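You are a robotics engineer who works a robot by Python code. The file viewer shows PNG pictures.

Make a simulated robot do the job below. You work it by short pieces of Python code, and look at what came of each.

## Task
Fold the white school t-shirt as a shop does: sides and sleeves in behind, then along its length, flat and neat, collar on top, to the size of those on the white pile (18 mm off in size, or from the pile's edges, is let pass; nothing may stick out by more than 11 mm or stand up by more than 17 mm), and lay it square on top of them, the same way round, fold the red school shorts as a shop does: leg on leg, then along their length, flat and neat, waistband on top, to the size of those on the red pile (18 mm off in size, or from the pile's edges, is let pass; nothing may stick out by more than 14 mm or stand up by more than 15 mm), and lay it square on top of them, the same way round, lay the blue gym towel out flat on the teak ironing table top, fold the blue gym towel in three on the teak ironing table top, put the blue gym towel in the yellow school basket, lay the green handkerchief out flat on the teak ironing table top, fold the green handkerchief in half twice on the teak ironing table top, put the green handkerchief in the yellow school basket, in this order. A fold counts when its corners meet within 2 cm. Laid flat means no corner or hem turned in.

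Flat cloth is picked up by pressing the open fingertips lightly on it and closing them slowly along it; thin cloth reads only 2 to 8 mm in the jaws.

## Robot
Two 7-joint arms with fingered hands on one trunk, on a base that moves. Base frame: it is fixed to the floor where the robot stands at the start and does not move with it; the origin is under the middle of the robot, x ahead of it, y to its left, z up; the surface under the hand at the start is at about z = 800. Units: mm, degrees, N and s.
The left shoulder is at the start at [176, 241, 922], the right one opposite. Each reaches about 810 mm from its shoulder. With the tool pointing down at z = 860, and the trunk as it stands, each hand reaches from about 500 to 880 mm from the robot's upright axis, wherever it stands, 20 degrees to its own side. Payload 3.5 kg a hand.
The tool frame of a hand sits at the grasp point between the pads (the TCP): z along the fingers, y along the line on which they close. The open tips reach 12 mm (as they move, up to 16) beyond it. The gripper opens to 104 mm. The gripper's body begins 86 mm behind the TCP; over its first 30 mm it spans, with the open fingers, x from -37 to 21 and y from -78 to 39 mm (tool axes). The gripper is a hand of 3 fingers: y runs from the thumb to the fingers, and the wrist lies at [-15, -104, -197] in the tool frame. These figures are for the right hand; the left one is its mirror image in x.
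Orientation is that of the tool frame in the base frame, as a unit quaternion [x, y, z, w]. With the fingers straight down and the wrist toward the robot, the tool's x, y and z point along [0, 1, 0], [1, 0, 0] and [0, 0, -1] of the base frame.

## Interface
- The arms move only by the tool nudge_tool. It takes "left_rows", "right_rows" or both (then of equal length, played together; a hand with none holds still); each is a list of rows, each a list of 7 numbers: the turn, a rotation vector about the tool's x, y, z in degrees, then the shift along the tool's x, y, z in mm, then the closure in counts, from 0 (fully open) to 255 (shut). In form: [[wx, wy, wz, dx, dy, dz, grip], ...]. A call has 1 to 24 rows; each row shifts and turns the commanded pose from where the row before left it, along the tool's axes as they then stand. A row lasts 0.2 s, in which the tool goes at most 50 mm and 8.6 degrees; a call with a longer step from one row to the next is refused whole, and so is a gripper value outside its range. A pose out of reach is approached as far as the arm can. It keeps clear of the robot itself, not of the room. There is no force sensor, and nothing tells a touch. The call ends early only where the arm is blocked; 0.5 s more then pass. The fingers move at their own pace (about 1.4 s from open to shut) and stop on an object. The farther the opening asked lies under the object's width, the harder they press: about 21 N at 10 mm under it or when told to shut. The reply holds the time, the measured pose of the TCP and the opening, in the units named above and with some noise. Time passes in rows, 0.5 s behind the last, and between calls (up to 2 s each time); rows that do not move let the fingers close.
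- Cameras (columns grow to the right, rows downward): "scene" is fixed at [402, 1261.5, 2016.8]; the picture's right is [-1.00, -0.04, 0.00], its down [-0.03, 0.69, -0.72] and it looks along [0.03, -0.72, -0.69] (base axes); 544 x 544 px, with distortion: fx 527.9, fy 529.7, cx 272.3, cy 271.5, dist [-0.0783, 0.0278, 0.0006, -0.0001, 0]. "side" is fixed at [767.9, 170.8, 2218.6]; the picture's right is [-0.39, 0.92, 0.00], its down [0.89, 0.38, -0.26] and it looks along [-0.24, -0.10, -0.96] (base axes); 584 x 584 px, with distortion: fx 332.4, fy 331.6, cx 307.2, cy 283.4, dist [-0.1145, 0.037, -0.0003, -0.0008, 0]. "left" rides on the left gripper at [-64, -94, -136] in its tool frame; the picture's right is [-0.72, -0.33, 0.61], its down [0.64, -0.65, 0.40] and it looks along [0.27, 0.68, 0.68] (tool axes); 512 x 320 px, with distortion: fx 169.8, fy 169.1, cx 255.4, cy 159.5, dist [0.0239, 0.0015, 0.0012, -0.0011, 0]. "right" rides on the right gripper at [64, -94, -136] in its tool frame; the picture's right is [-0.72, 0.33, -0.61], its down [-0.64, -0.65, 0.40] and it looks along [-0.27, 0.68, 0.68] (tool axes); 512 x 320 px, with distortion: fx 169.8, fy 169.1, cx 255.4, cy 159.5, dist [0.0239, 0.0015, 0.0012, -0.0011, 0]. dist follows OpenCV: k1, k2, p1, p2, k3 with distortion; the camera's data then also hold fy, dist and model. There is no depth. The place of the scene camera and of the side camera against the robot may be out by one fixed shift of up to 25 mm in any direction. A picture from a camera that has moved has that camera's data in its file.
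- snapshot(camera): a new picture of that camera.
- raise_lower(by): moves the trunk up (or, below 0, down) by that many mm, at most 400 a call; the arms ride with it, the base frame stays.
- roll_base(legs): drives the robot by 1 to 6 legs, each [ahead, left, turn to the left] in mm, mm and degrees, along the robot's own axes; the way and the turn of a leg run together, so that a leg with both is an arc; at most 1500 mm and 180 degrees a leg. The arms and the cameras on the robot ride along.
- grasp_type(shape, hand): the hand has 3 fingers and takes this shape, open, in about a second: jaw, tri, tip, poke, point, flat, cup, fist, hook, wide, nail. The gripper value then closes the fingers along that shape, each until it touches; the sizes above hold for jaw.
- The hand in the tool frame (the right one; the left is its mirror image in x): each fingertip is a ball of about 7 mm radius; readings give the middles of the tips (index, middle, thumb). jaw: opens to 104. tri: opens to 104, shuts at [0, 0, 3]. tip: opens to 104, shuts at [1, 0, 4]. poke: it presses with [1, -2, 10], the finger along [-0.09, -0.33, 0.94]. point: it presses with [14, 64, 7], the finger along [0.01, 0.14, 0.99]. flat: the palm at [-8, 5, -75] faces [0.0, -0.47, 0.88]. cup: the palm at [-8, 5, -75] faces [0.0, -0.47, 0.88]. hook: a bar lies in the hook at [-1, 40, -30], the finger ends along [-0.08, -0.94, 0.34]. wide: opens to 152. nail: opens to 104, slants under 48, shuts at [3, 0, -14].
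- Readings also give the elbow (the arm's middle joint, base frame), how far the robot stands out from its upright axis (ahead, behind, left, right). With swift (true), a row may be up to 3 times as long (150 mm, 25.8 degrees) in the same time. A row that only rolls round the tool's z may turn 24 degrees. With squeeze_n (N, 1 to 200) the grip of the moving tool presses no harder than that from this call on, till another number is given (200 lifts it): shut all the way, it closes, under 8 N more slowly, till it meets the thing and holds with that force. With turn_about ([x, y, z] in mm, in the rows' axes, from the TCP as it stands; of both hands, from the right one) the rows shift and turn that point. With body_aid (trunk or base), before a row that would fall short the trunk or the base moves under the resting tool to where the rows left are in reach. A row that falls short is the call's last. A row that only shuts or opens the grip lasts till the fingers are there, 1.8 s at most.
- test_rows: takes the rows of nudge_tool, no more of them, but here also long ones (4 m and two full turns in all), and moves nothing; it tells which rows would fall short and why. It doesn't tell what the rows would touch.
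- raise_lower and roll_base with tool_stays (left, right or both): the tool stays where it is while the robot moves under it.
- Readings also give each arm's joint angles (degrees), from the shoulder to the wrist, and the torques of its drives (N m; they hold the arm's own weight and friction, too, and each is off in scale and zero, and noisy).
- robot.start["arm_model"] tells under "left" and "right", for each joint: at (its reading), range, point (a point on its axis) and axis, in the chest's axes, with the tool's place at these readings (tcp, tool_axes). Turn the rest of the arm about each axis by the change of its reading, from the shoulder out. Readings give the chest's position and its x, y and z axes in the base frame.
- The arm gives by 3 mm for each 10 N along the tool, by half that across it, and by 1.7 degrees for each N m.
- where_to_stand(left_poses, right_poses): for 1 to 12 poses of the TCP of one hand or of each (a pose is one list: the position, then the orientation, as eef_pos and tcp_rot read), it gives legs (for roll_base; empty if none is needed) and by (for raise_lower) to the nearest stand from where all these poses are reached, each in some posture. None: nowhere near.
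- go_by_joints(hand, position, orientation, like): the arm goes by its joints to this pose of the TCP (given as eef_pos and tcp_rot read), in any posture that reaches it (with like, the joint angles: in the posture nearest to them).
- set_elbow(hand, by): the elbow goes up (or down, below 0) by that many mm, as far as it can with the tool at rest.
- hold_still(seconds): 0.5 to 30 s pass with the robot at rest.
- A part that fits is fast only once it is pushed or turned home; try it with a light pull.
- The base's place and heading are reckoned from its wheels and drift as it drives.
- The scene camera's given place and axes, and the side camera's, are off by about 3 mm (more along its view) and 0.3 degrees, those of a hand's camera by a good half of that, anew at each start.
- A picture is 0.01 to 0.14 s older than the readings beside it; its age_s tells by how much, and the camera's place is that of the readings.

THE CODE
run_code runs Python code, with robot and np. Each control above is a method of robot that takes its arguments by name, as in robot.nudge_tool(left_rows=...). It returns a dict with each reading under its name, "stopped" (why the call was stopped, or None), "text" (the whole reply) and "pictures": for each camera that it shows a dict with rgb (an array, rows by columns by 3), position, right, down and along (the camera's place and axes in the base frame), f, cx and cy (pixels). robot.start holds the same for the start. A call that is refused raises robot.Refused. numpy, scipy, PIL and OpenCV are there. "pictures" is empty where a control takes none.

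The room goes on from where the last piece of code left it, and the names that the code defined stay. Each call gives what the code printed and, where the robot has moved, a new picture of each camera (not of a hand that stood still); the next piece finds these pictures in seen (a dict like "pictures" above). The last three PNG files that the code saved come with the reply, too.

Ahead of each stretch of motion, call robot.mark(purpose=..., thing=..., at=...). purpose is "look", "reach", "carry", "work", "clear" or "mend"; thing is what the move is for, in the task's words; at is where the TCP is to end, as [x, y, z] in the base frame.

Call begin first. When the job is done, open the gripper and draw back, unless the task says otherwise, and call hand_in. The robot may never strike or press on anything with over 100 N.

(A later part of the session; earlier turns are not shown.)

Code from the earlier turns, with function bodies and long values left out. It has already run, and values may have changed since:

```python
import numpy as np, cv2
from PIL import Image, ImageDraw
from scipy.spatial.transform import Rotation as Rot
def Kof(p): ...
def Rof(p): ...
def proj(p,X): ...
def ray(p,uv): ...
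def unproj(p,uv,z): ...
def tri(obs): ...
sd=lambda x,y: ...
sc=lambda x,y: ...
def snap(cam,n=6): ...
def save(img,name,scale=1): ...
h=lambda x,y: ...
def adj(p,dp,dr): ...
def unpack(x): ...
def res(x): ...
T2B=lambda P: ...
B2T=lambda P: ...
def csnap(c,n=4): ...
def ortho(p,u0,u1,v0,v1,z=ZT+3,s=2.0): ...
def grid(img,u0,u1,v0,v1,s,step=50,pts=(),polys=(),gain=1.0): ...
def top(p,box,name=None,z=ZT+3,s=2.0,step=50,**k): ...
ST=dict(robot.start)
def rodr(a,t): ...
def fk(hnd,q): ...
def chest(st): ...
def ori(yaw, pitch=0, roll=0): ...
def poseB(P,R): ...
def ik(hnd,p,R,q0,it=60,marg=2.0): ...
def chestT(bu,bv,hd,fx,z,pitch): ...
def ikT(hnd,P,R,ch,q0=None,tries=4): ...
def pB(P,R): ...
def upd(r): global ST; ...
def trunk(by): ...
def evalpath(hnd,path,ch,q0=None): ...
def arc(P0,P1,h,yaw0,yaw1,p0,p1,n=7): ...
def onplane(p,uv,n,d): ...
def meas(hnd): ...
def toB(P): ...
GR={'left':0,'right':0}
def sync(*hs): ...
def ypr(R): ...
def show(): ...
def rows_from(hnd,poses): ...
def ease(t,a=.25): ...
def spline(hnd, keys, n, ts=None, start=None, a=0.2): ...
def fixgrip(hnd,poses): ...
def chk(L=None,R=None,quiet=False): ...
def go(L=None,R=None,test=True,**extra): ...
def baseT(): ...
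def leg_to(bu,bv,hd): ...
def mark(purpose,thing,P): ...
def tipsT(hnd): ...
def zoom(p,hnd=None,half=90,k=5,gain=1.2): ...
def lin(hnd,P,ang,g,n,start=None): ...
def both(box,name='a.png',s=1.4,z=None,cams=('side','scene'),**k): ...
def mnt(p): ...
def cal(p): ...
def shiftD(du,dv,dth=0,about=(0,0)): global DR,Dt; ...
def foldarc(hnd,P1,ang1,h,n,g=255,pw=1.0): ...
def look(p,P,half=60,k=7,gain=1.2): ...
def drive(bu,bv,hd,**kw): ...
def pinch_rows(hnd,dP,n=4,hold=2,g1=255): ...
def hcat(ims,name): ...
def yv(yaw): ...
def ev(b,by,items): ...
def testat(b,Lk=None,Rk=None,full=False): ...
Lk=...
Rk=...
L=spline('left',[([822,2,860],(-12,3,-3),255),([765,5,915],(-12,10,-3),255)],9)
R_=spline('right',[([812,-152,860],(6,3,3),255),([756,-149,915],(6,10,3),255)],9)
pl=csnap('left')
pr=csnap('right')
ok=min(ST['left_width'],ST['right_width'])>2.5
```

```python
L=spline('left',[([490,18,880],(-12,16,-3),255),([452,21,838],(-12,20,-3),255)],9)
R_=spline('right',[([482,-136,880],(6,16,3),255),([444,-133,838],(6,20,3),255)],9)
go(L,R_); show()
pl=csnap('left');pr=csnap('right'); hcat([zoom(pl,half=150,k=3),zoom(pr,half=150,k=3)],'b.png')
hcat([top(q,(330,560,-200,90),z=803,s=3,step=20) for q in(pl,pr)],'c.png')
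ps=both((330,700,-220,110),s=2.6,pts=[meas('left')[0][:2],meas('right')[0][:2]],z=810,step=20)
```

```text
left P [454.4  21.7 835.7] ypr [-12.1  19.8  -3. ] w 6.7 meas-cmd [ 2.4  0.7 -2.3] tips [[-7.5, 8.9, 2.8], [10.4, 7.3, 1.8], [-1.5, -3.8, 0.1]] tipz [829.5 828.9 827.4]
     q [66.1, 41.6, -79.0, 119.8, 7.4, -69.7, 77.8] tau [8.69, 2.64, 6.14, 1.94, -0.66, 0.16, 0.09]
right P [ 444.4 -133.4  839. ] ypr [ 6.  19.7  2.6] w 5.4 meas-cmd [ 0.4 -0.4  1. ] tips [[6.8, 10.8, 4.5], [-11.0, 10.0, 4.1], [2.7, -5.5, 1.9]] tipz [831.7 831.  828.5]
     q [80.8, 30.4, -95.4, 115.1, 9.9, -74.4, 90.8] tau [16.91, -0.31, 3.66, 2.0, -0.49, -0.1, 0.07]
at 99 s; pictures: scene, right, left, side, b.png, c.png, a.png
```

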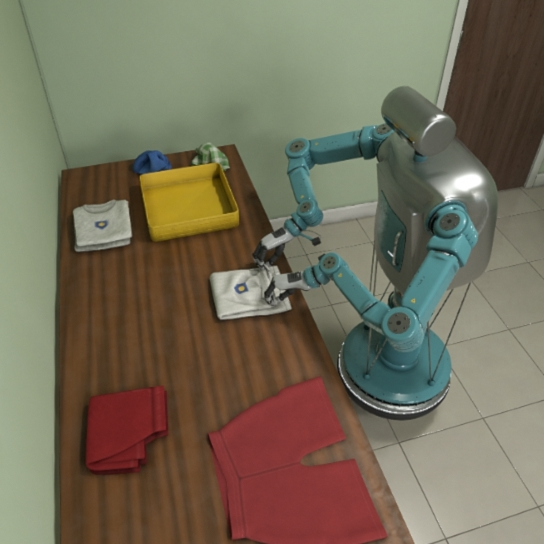

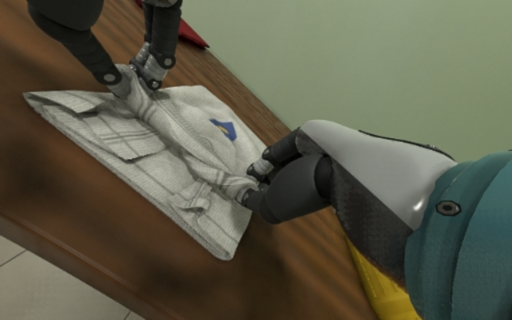

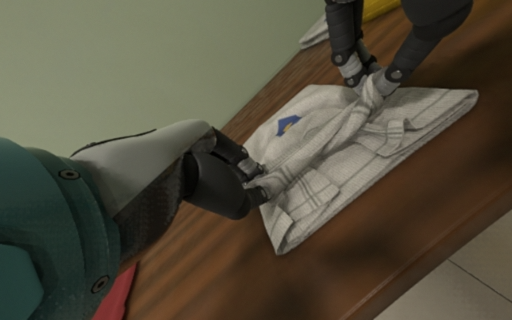

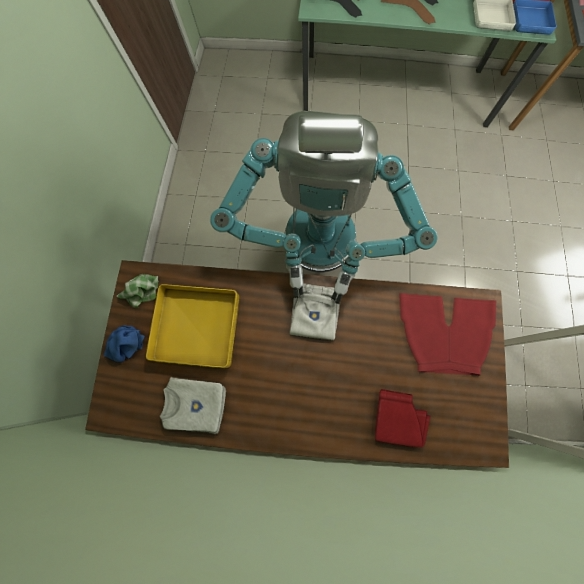

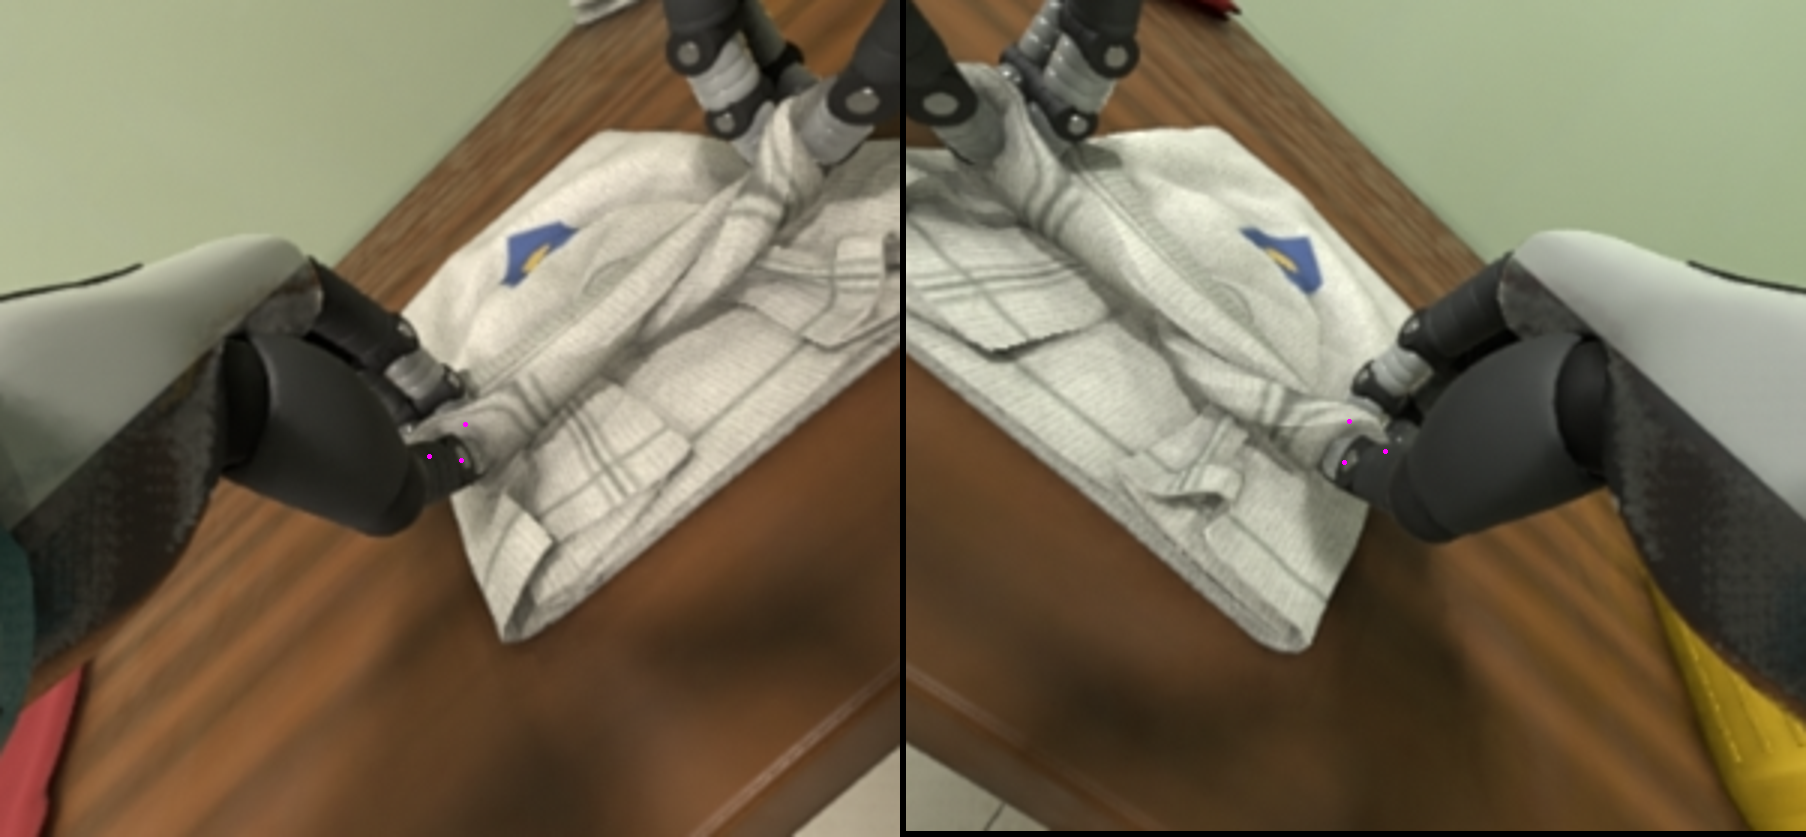

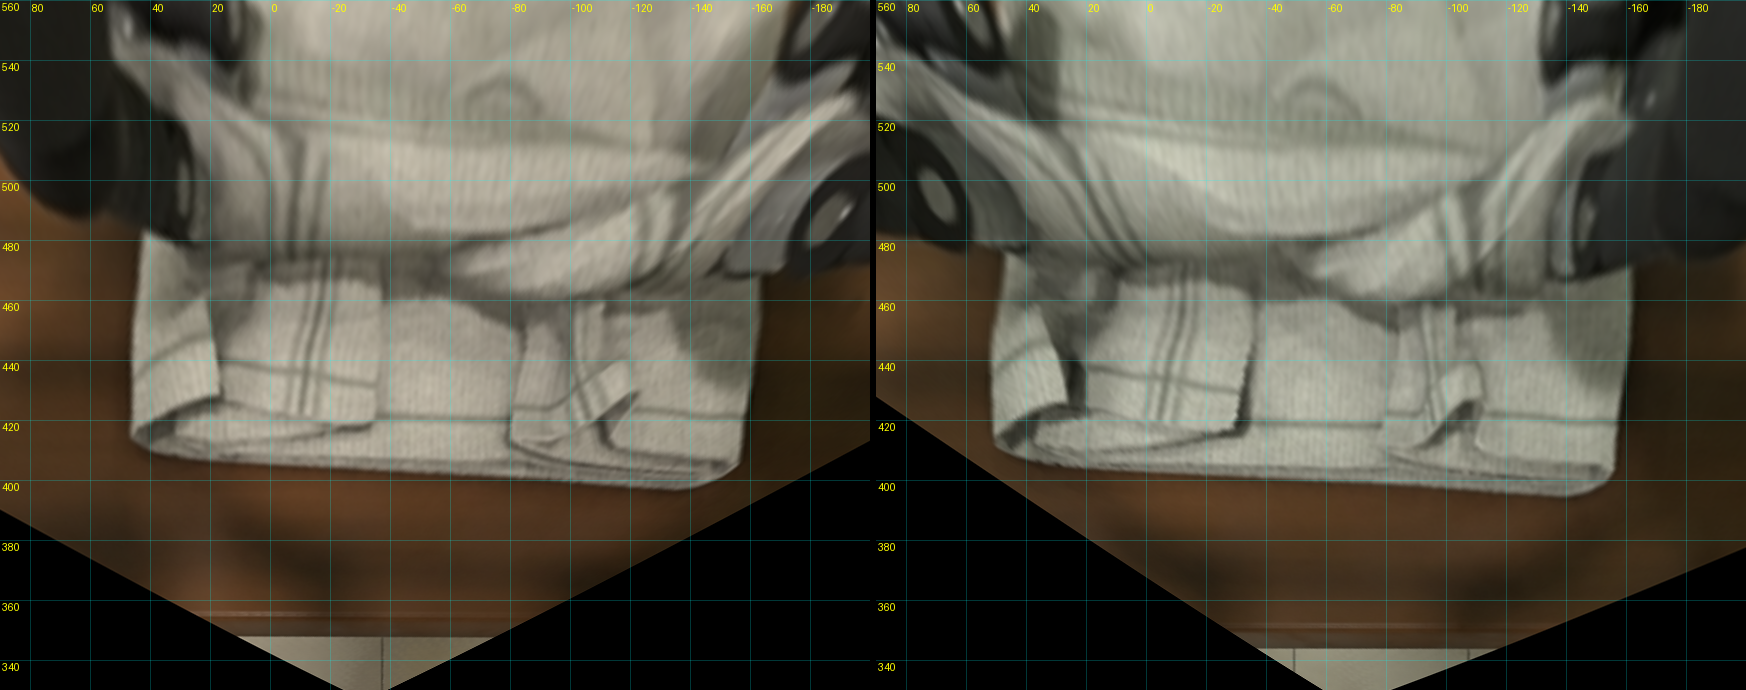

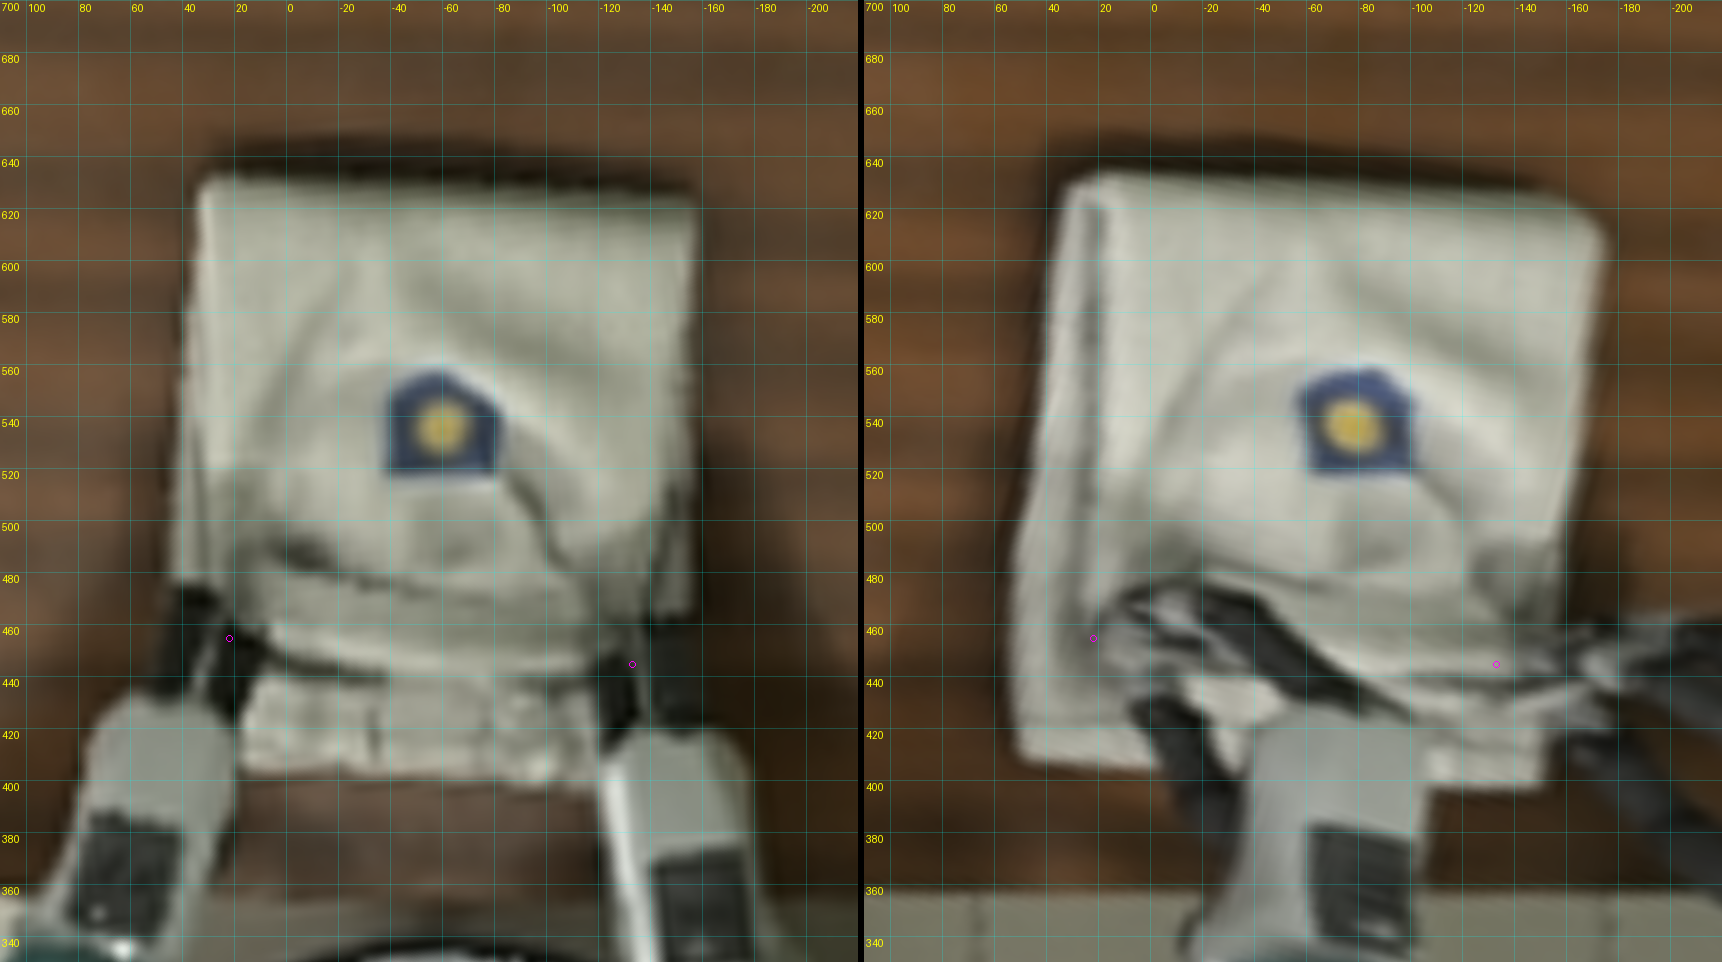

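```python
def badge(p,P,r=14):
    c=proj(p,T2B(P))[0]; x0,y0=int(c[0]-r),int(c[1]-r); im=p['rgb'][y0:y0+2*r,x0:x0+2*r]
    w=np.clip((im[...,0]-im[...,2])/(im[...,0]+10)-.33,0,None); Y,X=np.mgrid[0:2*r,0:2*r]
    return (x0+(w*X).sum()/w.sum(),y0+(w*Y).sum()/w.sum())
obs=[(p,badge(p,[537,-60,828],r)) for p,r in((ps[0],6),(ps[1],8))]
X,e=tri(obs); print('mine',B2T(X).round(1),e)
obs=[(p,badge(p,[949,-504,833],r)) for p,r in((ps[0],6),(ps[1],7))]
X,e=tri(obs); print('pile',B2T(X).round(1),e)
hcat([look(ps[1],[520,-60,815],55,8,1.1),look(ps[1],[949,-520,820],45,10,1.1)],'a.png')
hcat([look(pl,[520,-60,815],110,4,1.2),look(pr,[520,-60,815],110,4,1.1)],'b.png')
```

```text
mine [539.1 -60.4 828.6] [np.float64(0.4), np.float64(0.4)]
pile [ 949.3 -505.5  834.3] [np.float64(0.6), np.float64(0.6)]
at 99 s; pictures: a.png, b.png
```

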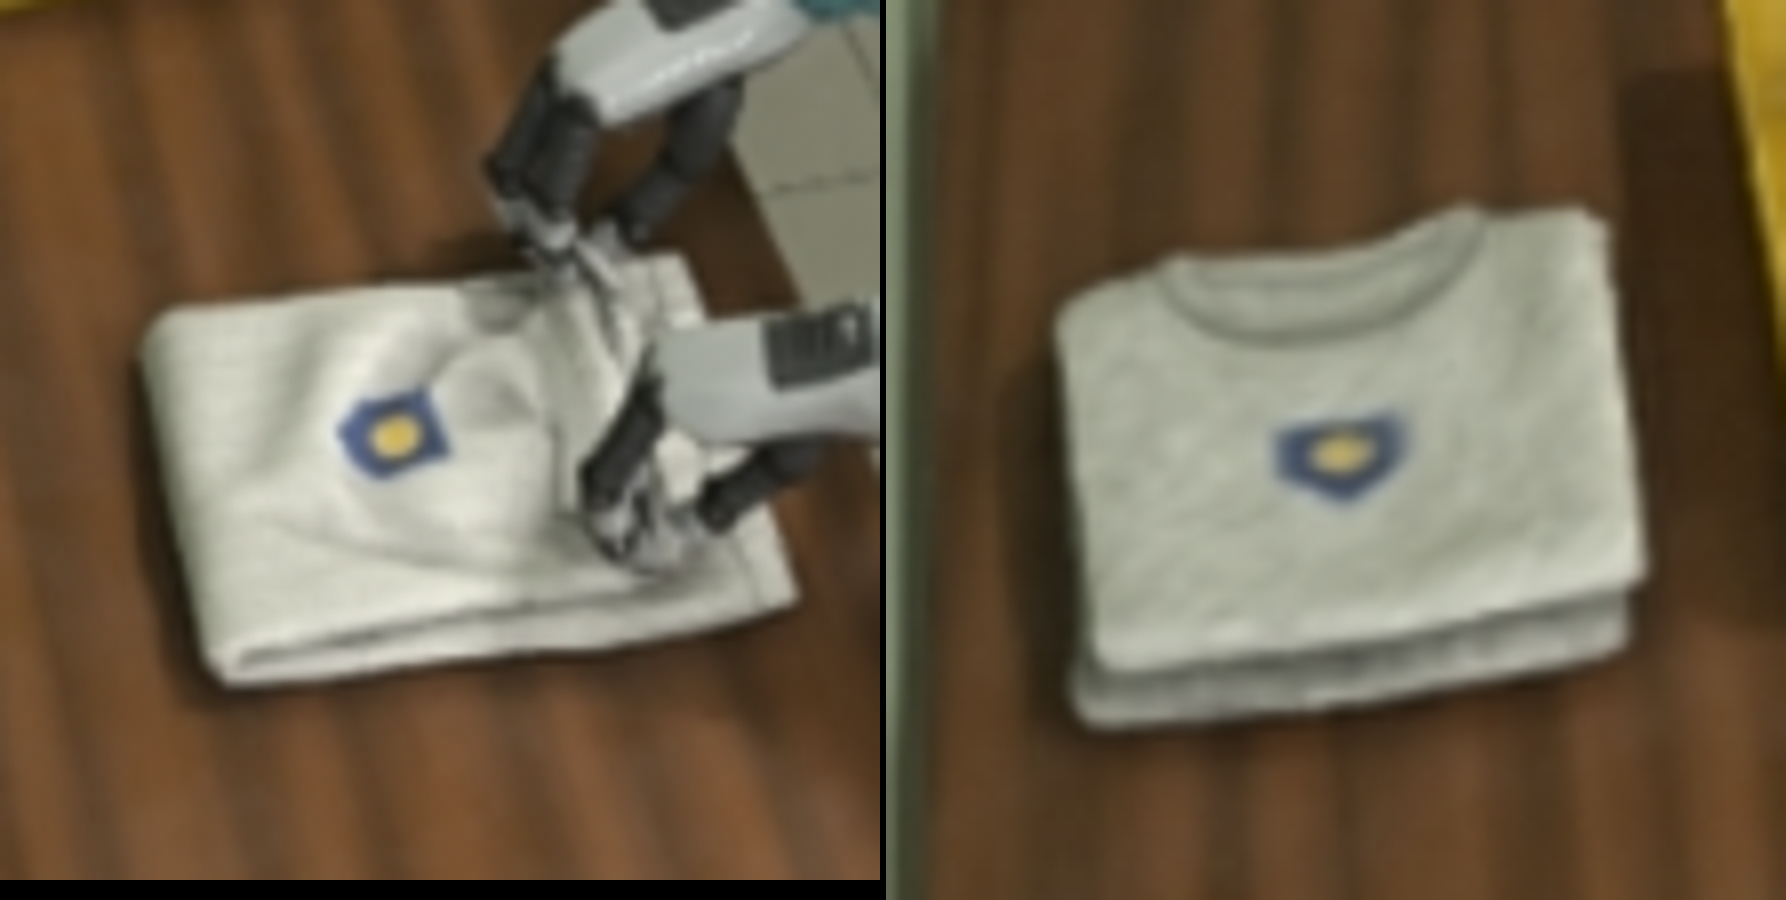

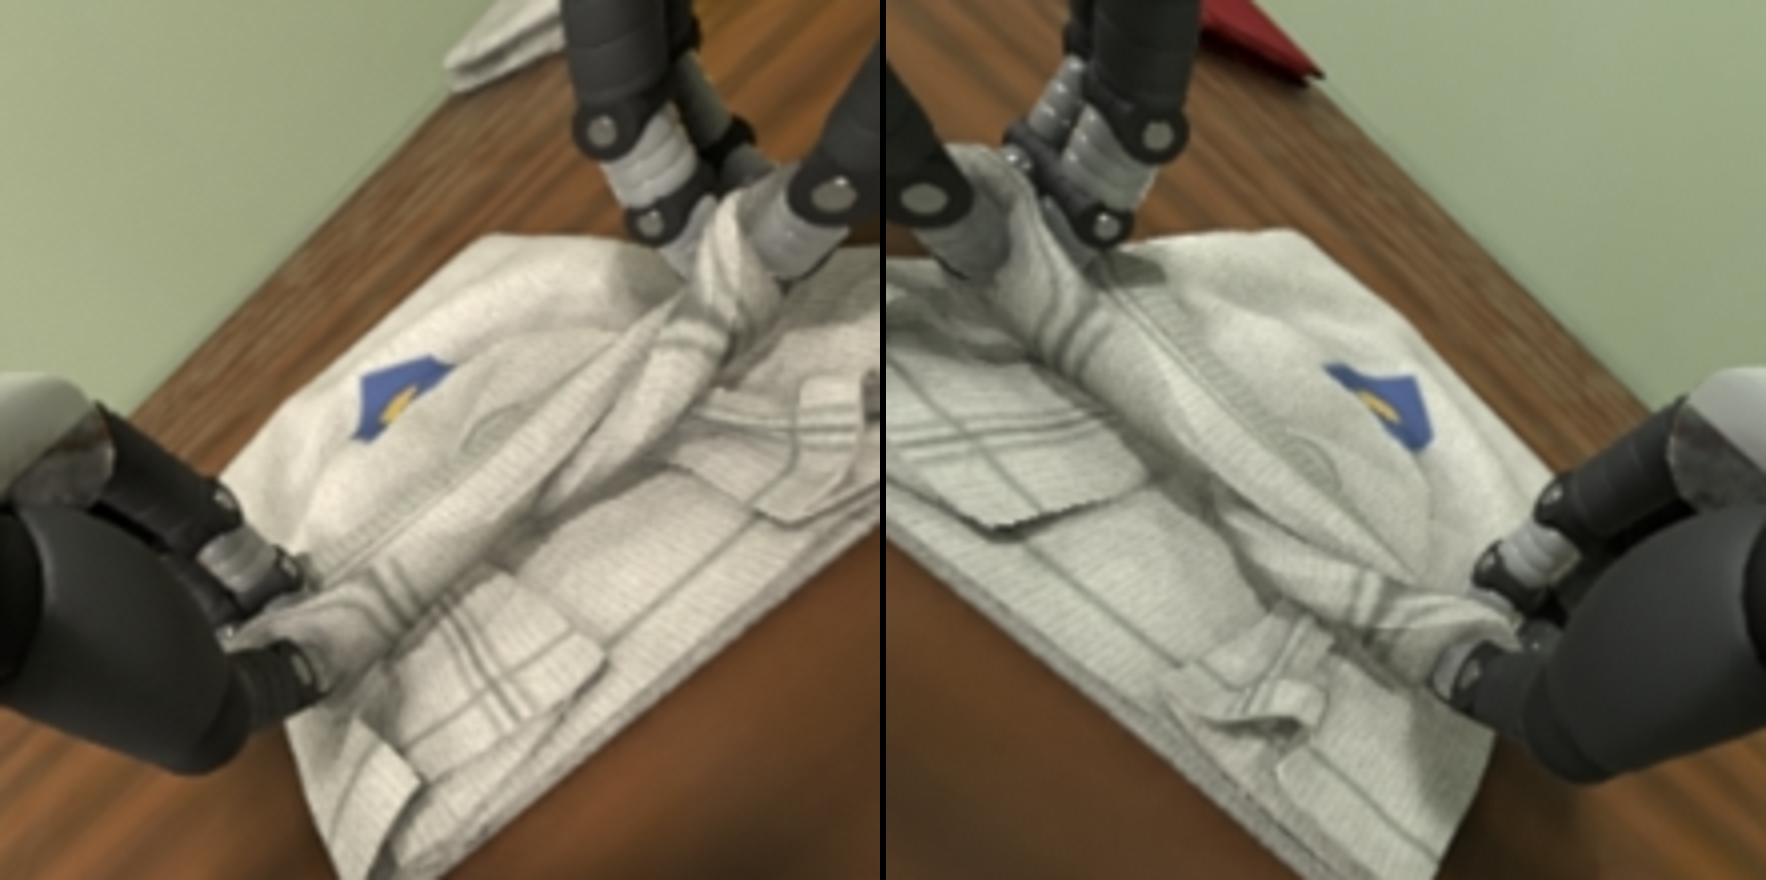

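```python
sync()
mark('clear','white school t-shirt',[385,22,860])
ts=[0,.25,.5,.8,1]
L=spline('left',[([438,23,832],(-12,12,-3),255),([421,25,831],(-12,-2,-3),190),([388,28,829],(-12,-8,-3),190),([378,30,865],(-12,-5,-3),190)],17,ts=ts,a=.1)
R_=spline('right',[([428,-133,832],(6,12,3),255),([411,-134,831],(6,-2,3),190),([378,-135,829],(6,-8,3),190),([368,-136,865],(6,-5,3),190)],17,ts=ts,a=.1)
go(L,R_); show()
pl=csnap('left');pr=csnap('right'); hcat([zoom(pl,half=150,k=3),zoom(pr,half=150,k=3)],'b.png')
hcat([top(q,(340,660,-190,80),z=816,s=3,step=20) for q in(pl,pr)],'c.png')
ps=both((330,700,-220,110),s=2.6,pts=[meas('left')[0][:2],meas('right')[0][:2]],z=815,step=20)
```

```text
left P [376.3  29.3 866.5] ypr [-12.2  -4.8  -2.8] w 25.6 meas-cmd [-1.7 -0.7  1.5] tips [[-5.9, 20.3, 4.3], [10.9, 20.4, 3.8], [0.4, -22.3, 3.5]] tipz [853.8 853.5 857.8]
     q [76.3, 41.4, -74.2, 126.1, 44.7, -86.6, 71.1] tau [9.42, 1.18, 6.03, 1.28, -0.56, 0.24, 0.03]
right P [ 369.  -134.8  863.9] ypr [ 5.9 -4.8  3.6] w 26.7 meas-cmd [ 1.   1.2 -1.1] tips [[6.1, 21.6, 4.0], [-10.8, 20.6, 3.4], [0.2, -21.8, 3.0]] tipz [851.5 851.1 855.7]
     q [89.2, 31.2, -89.3, 120.5, 47.0, -82.0, 83.1] tau [16.81, -0.29, 4.12, 1.52, -0.43, 0.3, 0.15]
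at 104 s; pictures: scene, right, left, side, b.png, c.png, a.png
```

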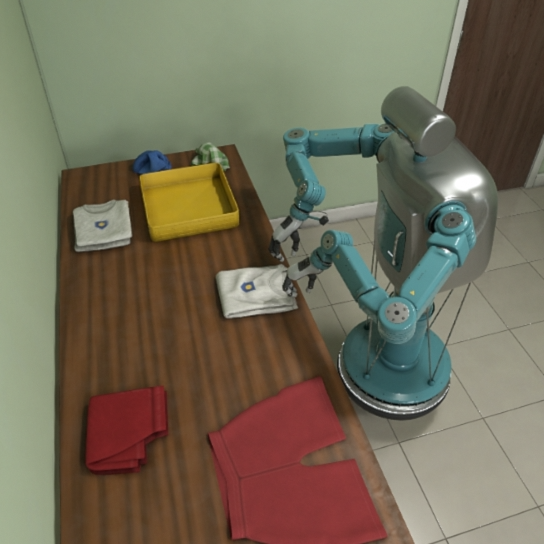

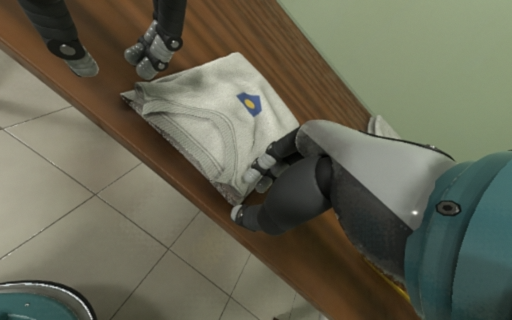

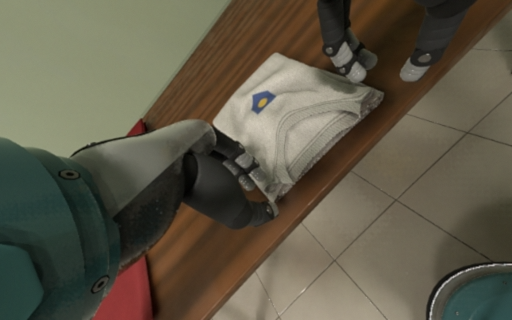

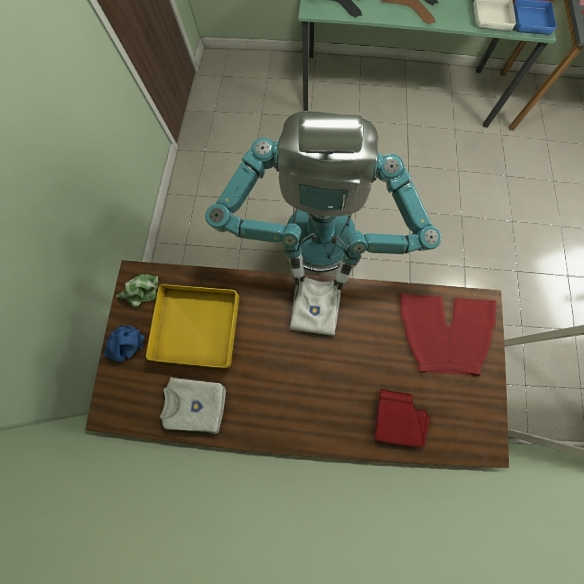

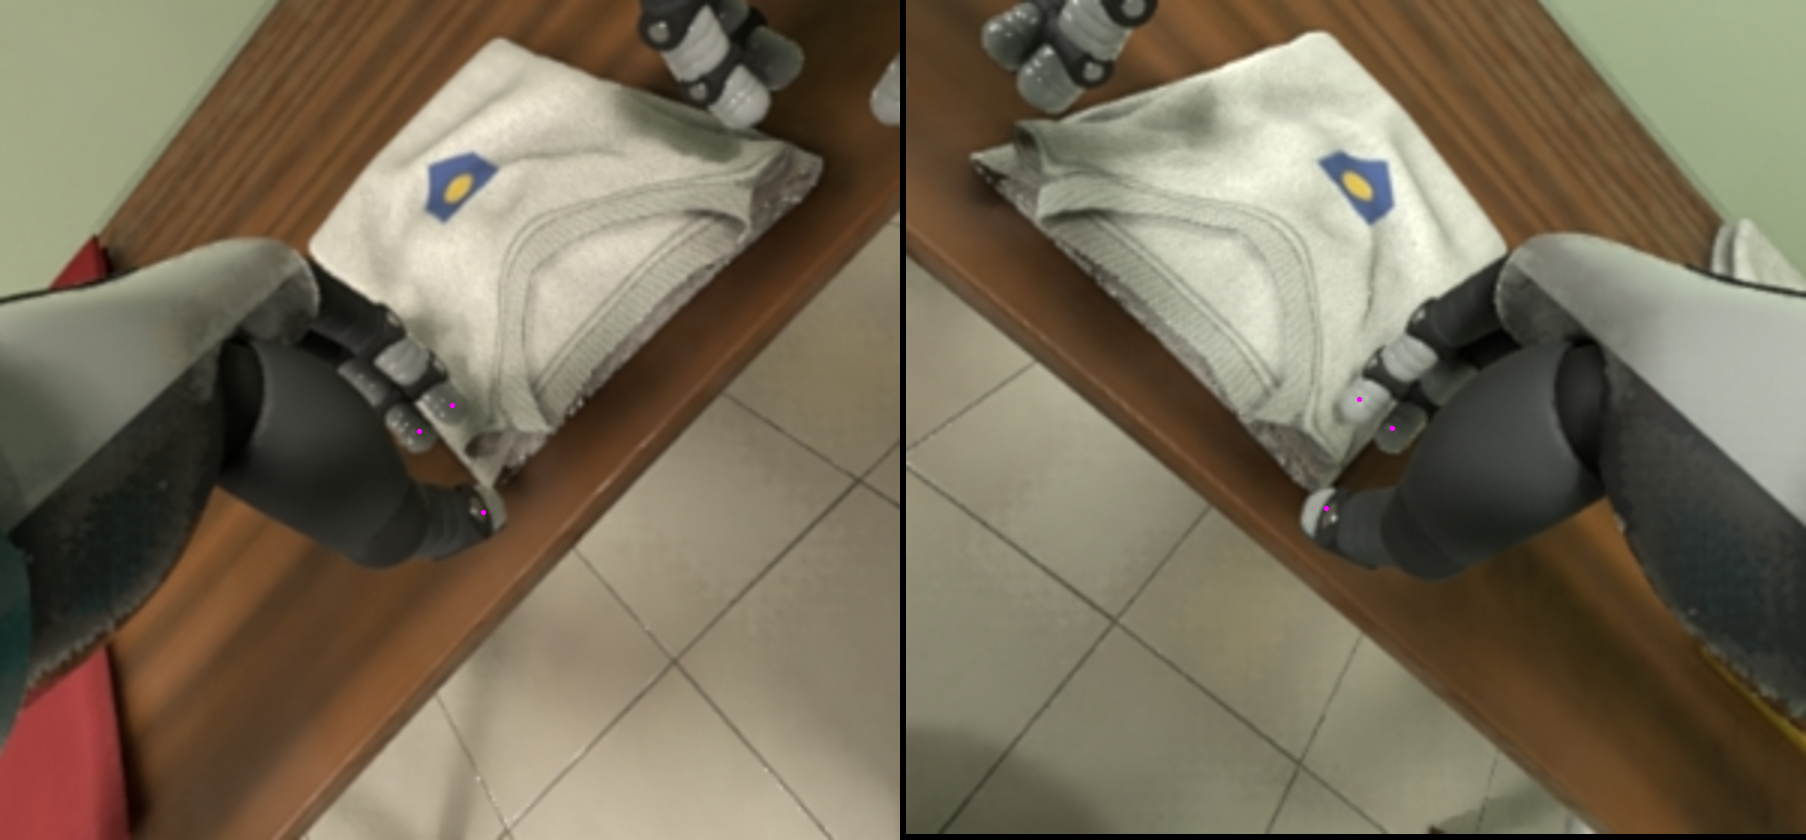

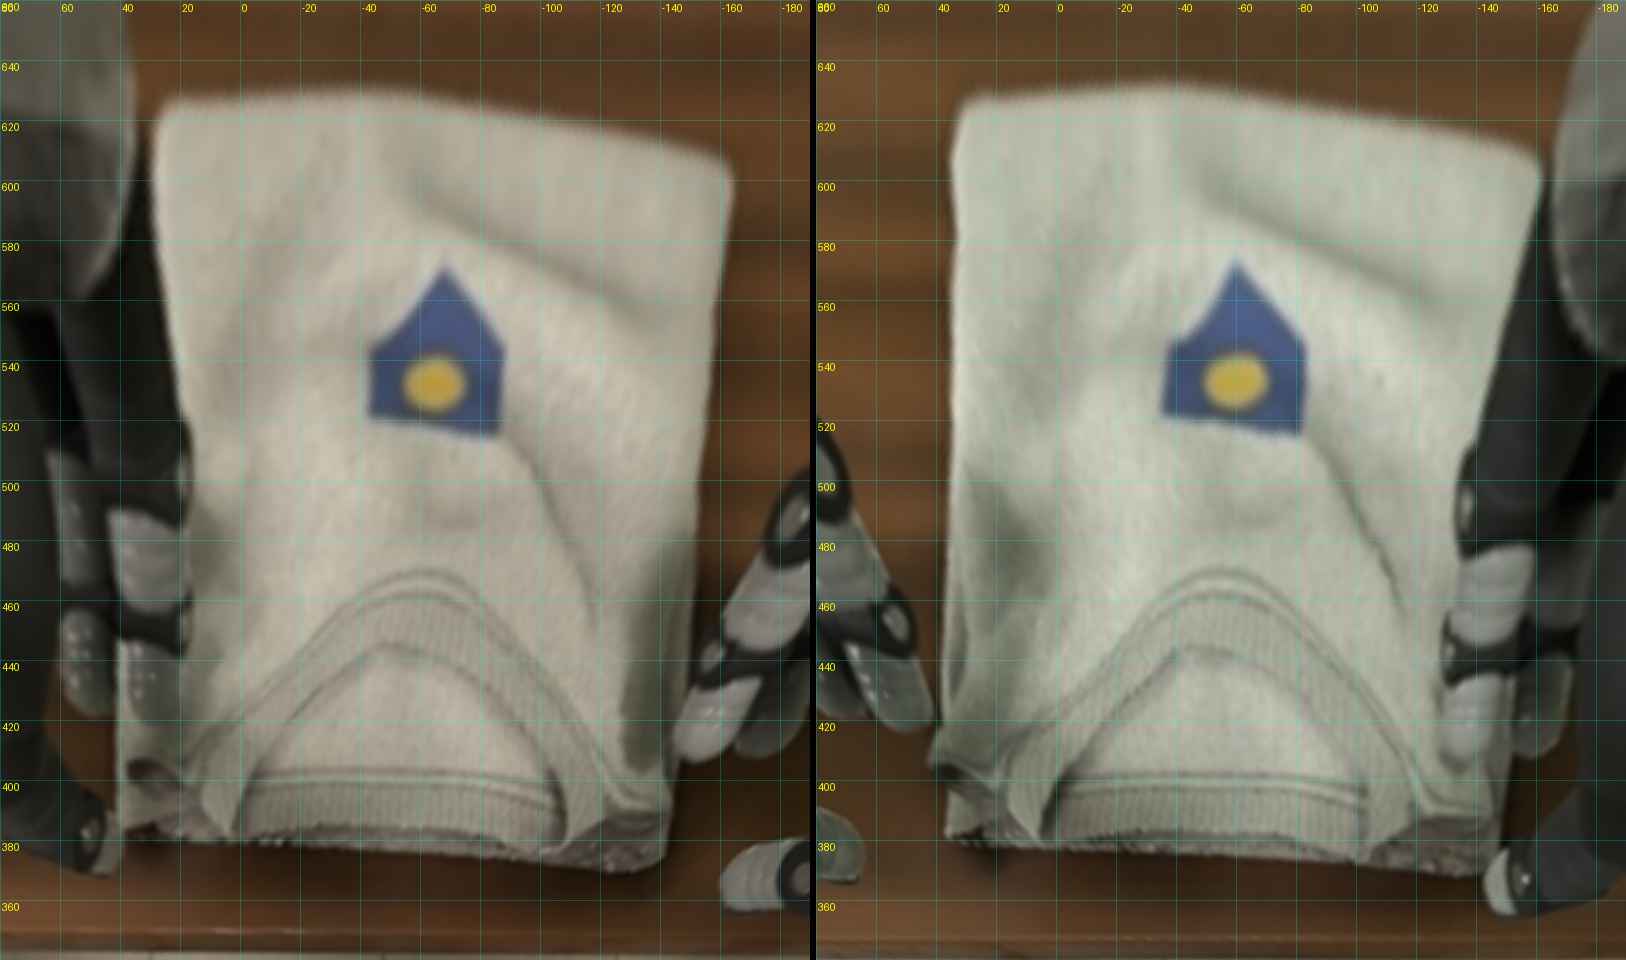

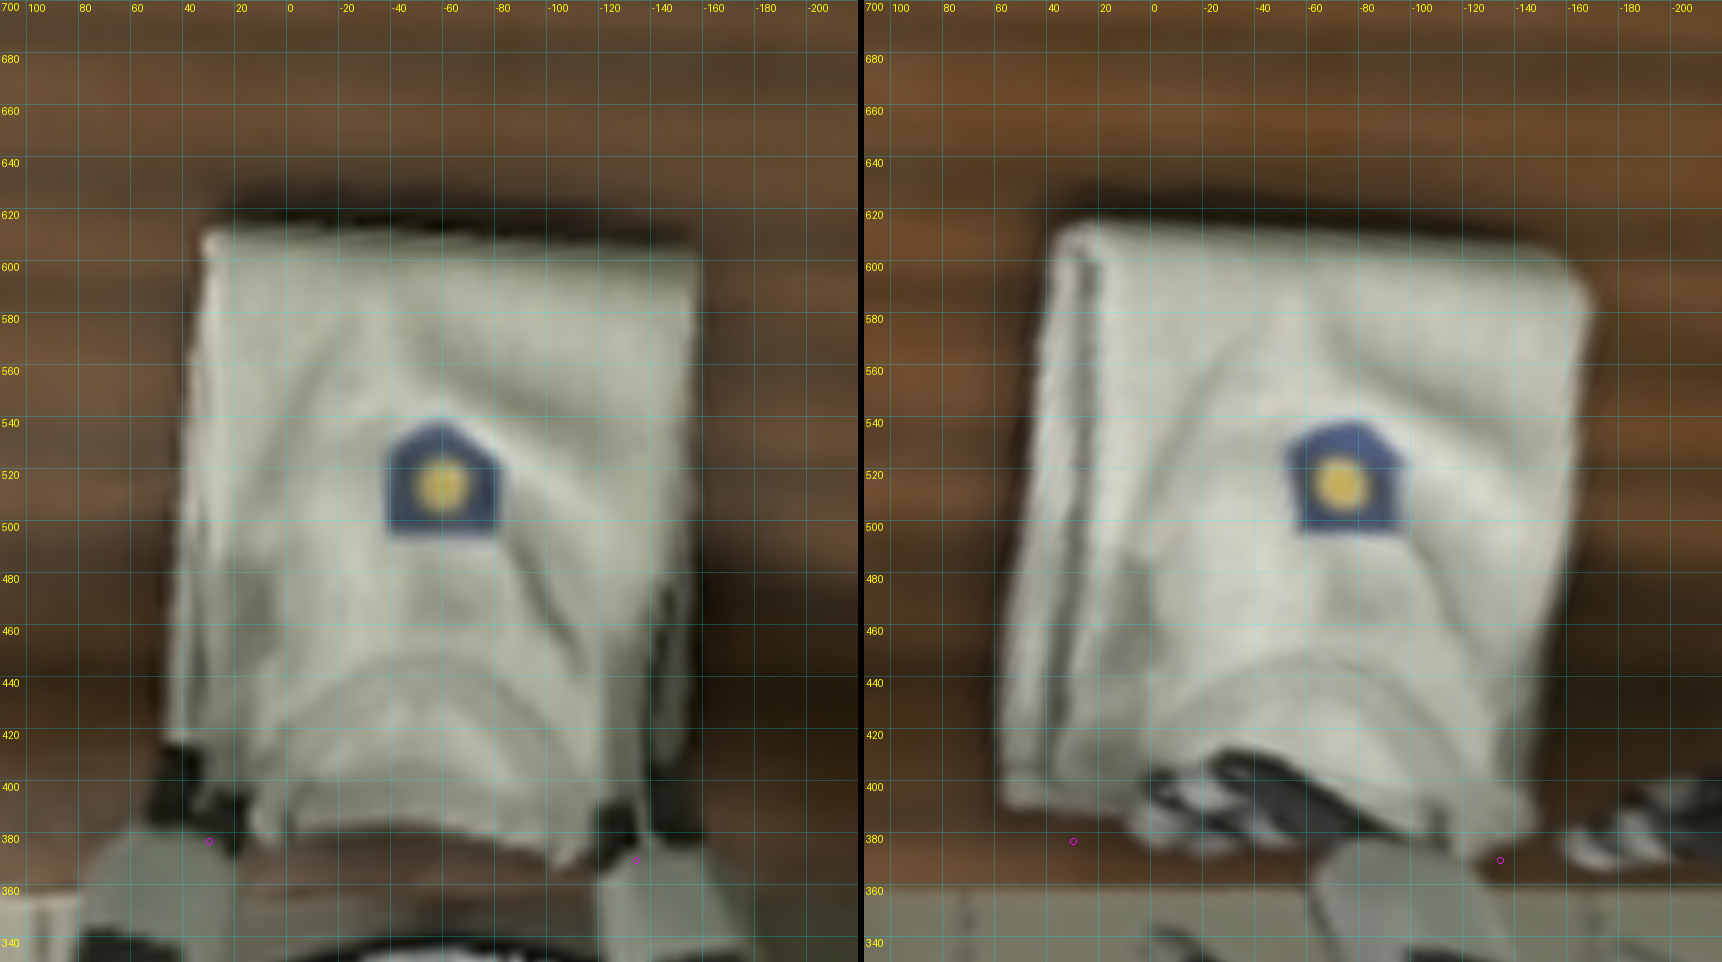

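```python
from scipy.ndimage import gaussian_filter as gf
def sweep(pa,pb,box,zs,s=1.0,sg=7,hp=5):
    sc_=[]
    for z in zs:
        a=ortho(pa,*box,z=z,s=s).mean(2); b=ortho(pb,*box,z=z,s=s).mean(2)
        a=gf(a,.7*s)-gf(a,hp*s); b=gf(b,.7*s)-gf(b,hp*s)
        sc_.append(gf(a*b,sg*s)/np.sqrt(gf(a*a,sg*s)*gf(b*b,sg*s)+1e-3))
    sc_=np.array(sc_); return np.array(zs)[sc_.argmax(0)],sc_.max(0)
def hmap(pa,pb,box,zs,name,thr=.6,k=3,**kw):
    Z,Cc=sweep(pa,pb,box,zs,**kw); t=(Z-zs[0])/(zs[-1]-zs[0]); im=cv2.applyColorMap((t*255).astype(np.uint8),cv2.COLORMAP_JET)[...,::-1].copy(); im[Cc<thr]=40
    g=grid(cv2.resize(im,None,fx=k,fy=k,interpolation=cv2.INTER_NEAREST).astype(float),*box,k,50); d=ImageDraw.Draw(g)
    for i in range(10,Z.shape[0],15):
        for j in range(10,Z.shape[1],15):
            if Cc[i,j]>=thr: d.text((j*k-6,i*k-5),f'{Z[i,j]-800:.0f}',fill=(0,0,0))
    if name: g.save(name)
    return g
bx=(350,640,-180,70)
hcat([hmap(pl,pr,bx,np.arange(798,846,1.),None),hmap(ps[0],ps[1],bx,np.arange(798,846,1.),None,hp=10,sg=10)],'a.png')
print(B2T(tri([(p,badge(p,[516,-60,828],r)) for p,r in((ps[0],6),(ps[1],8))])[0]))
```

```text
[516.2165996  -60.37039624 828.6752568 ]
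at 104 s; pictures: a.png
```

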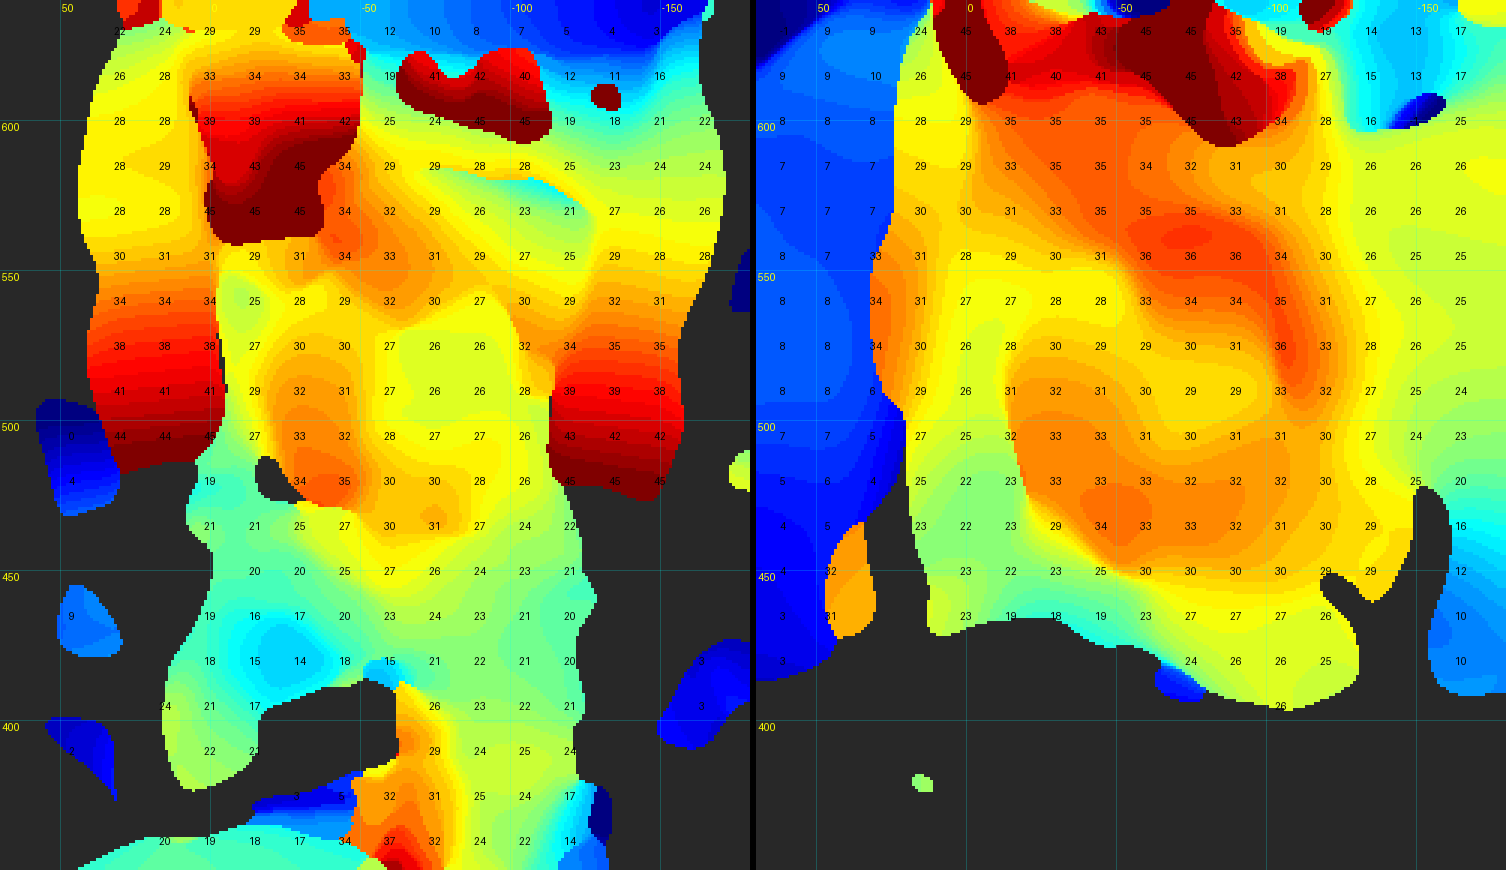

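```python
hcat([hmap(ps[0],ps[1],(820,1070,-670,-380),np.arange(798,856,1.),None,hp=10,sg=10,thr=.7),hmap(ps[0],ps[1],(800,1060,200,460),np.arange(798,856,1.),None,hp=10,sg=10,thr=.7)],'a.png')
save(pl['rgb'][60:230,200:400]*1.1,'b.png',8)
```

```text
at 104 s; pictures: a.png, b.png
```

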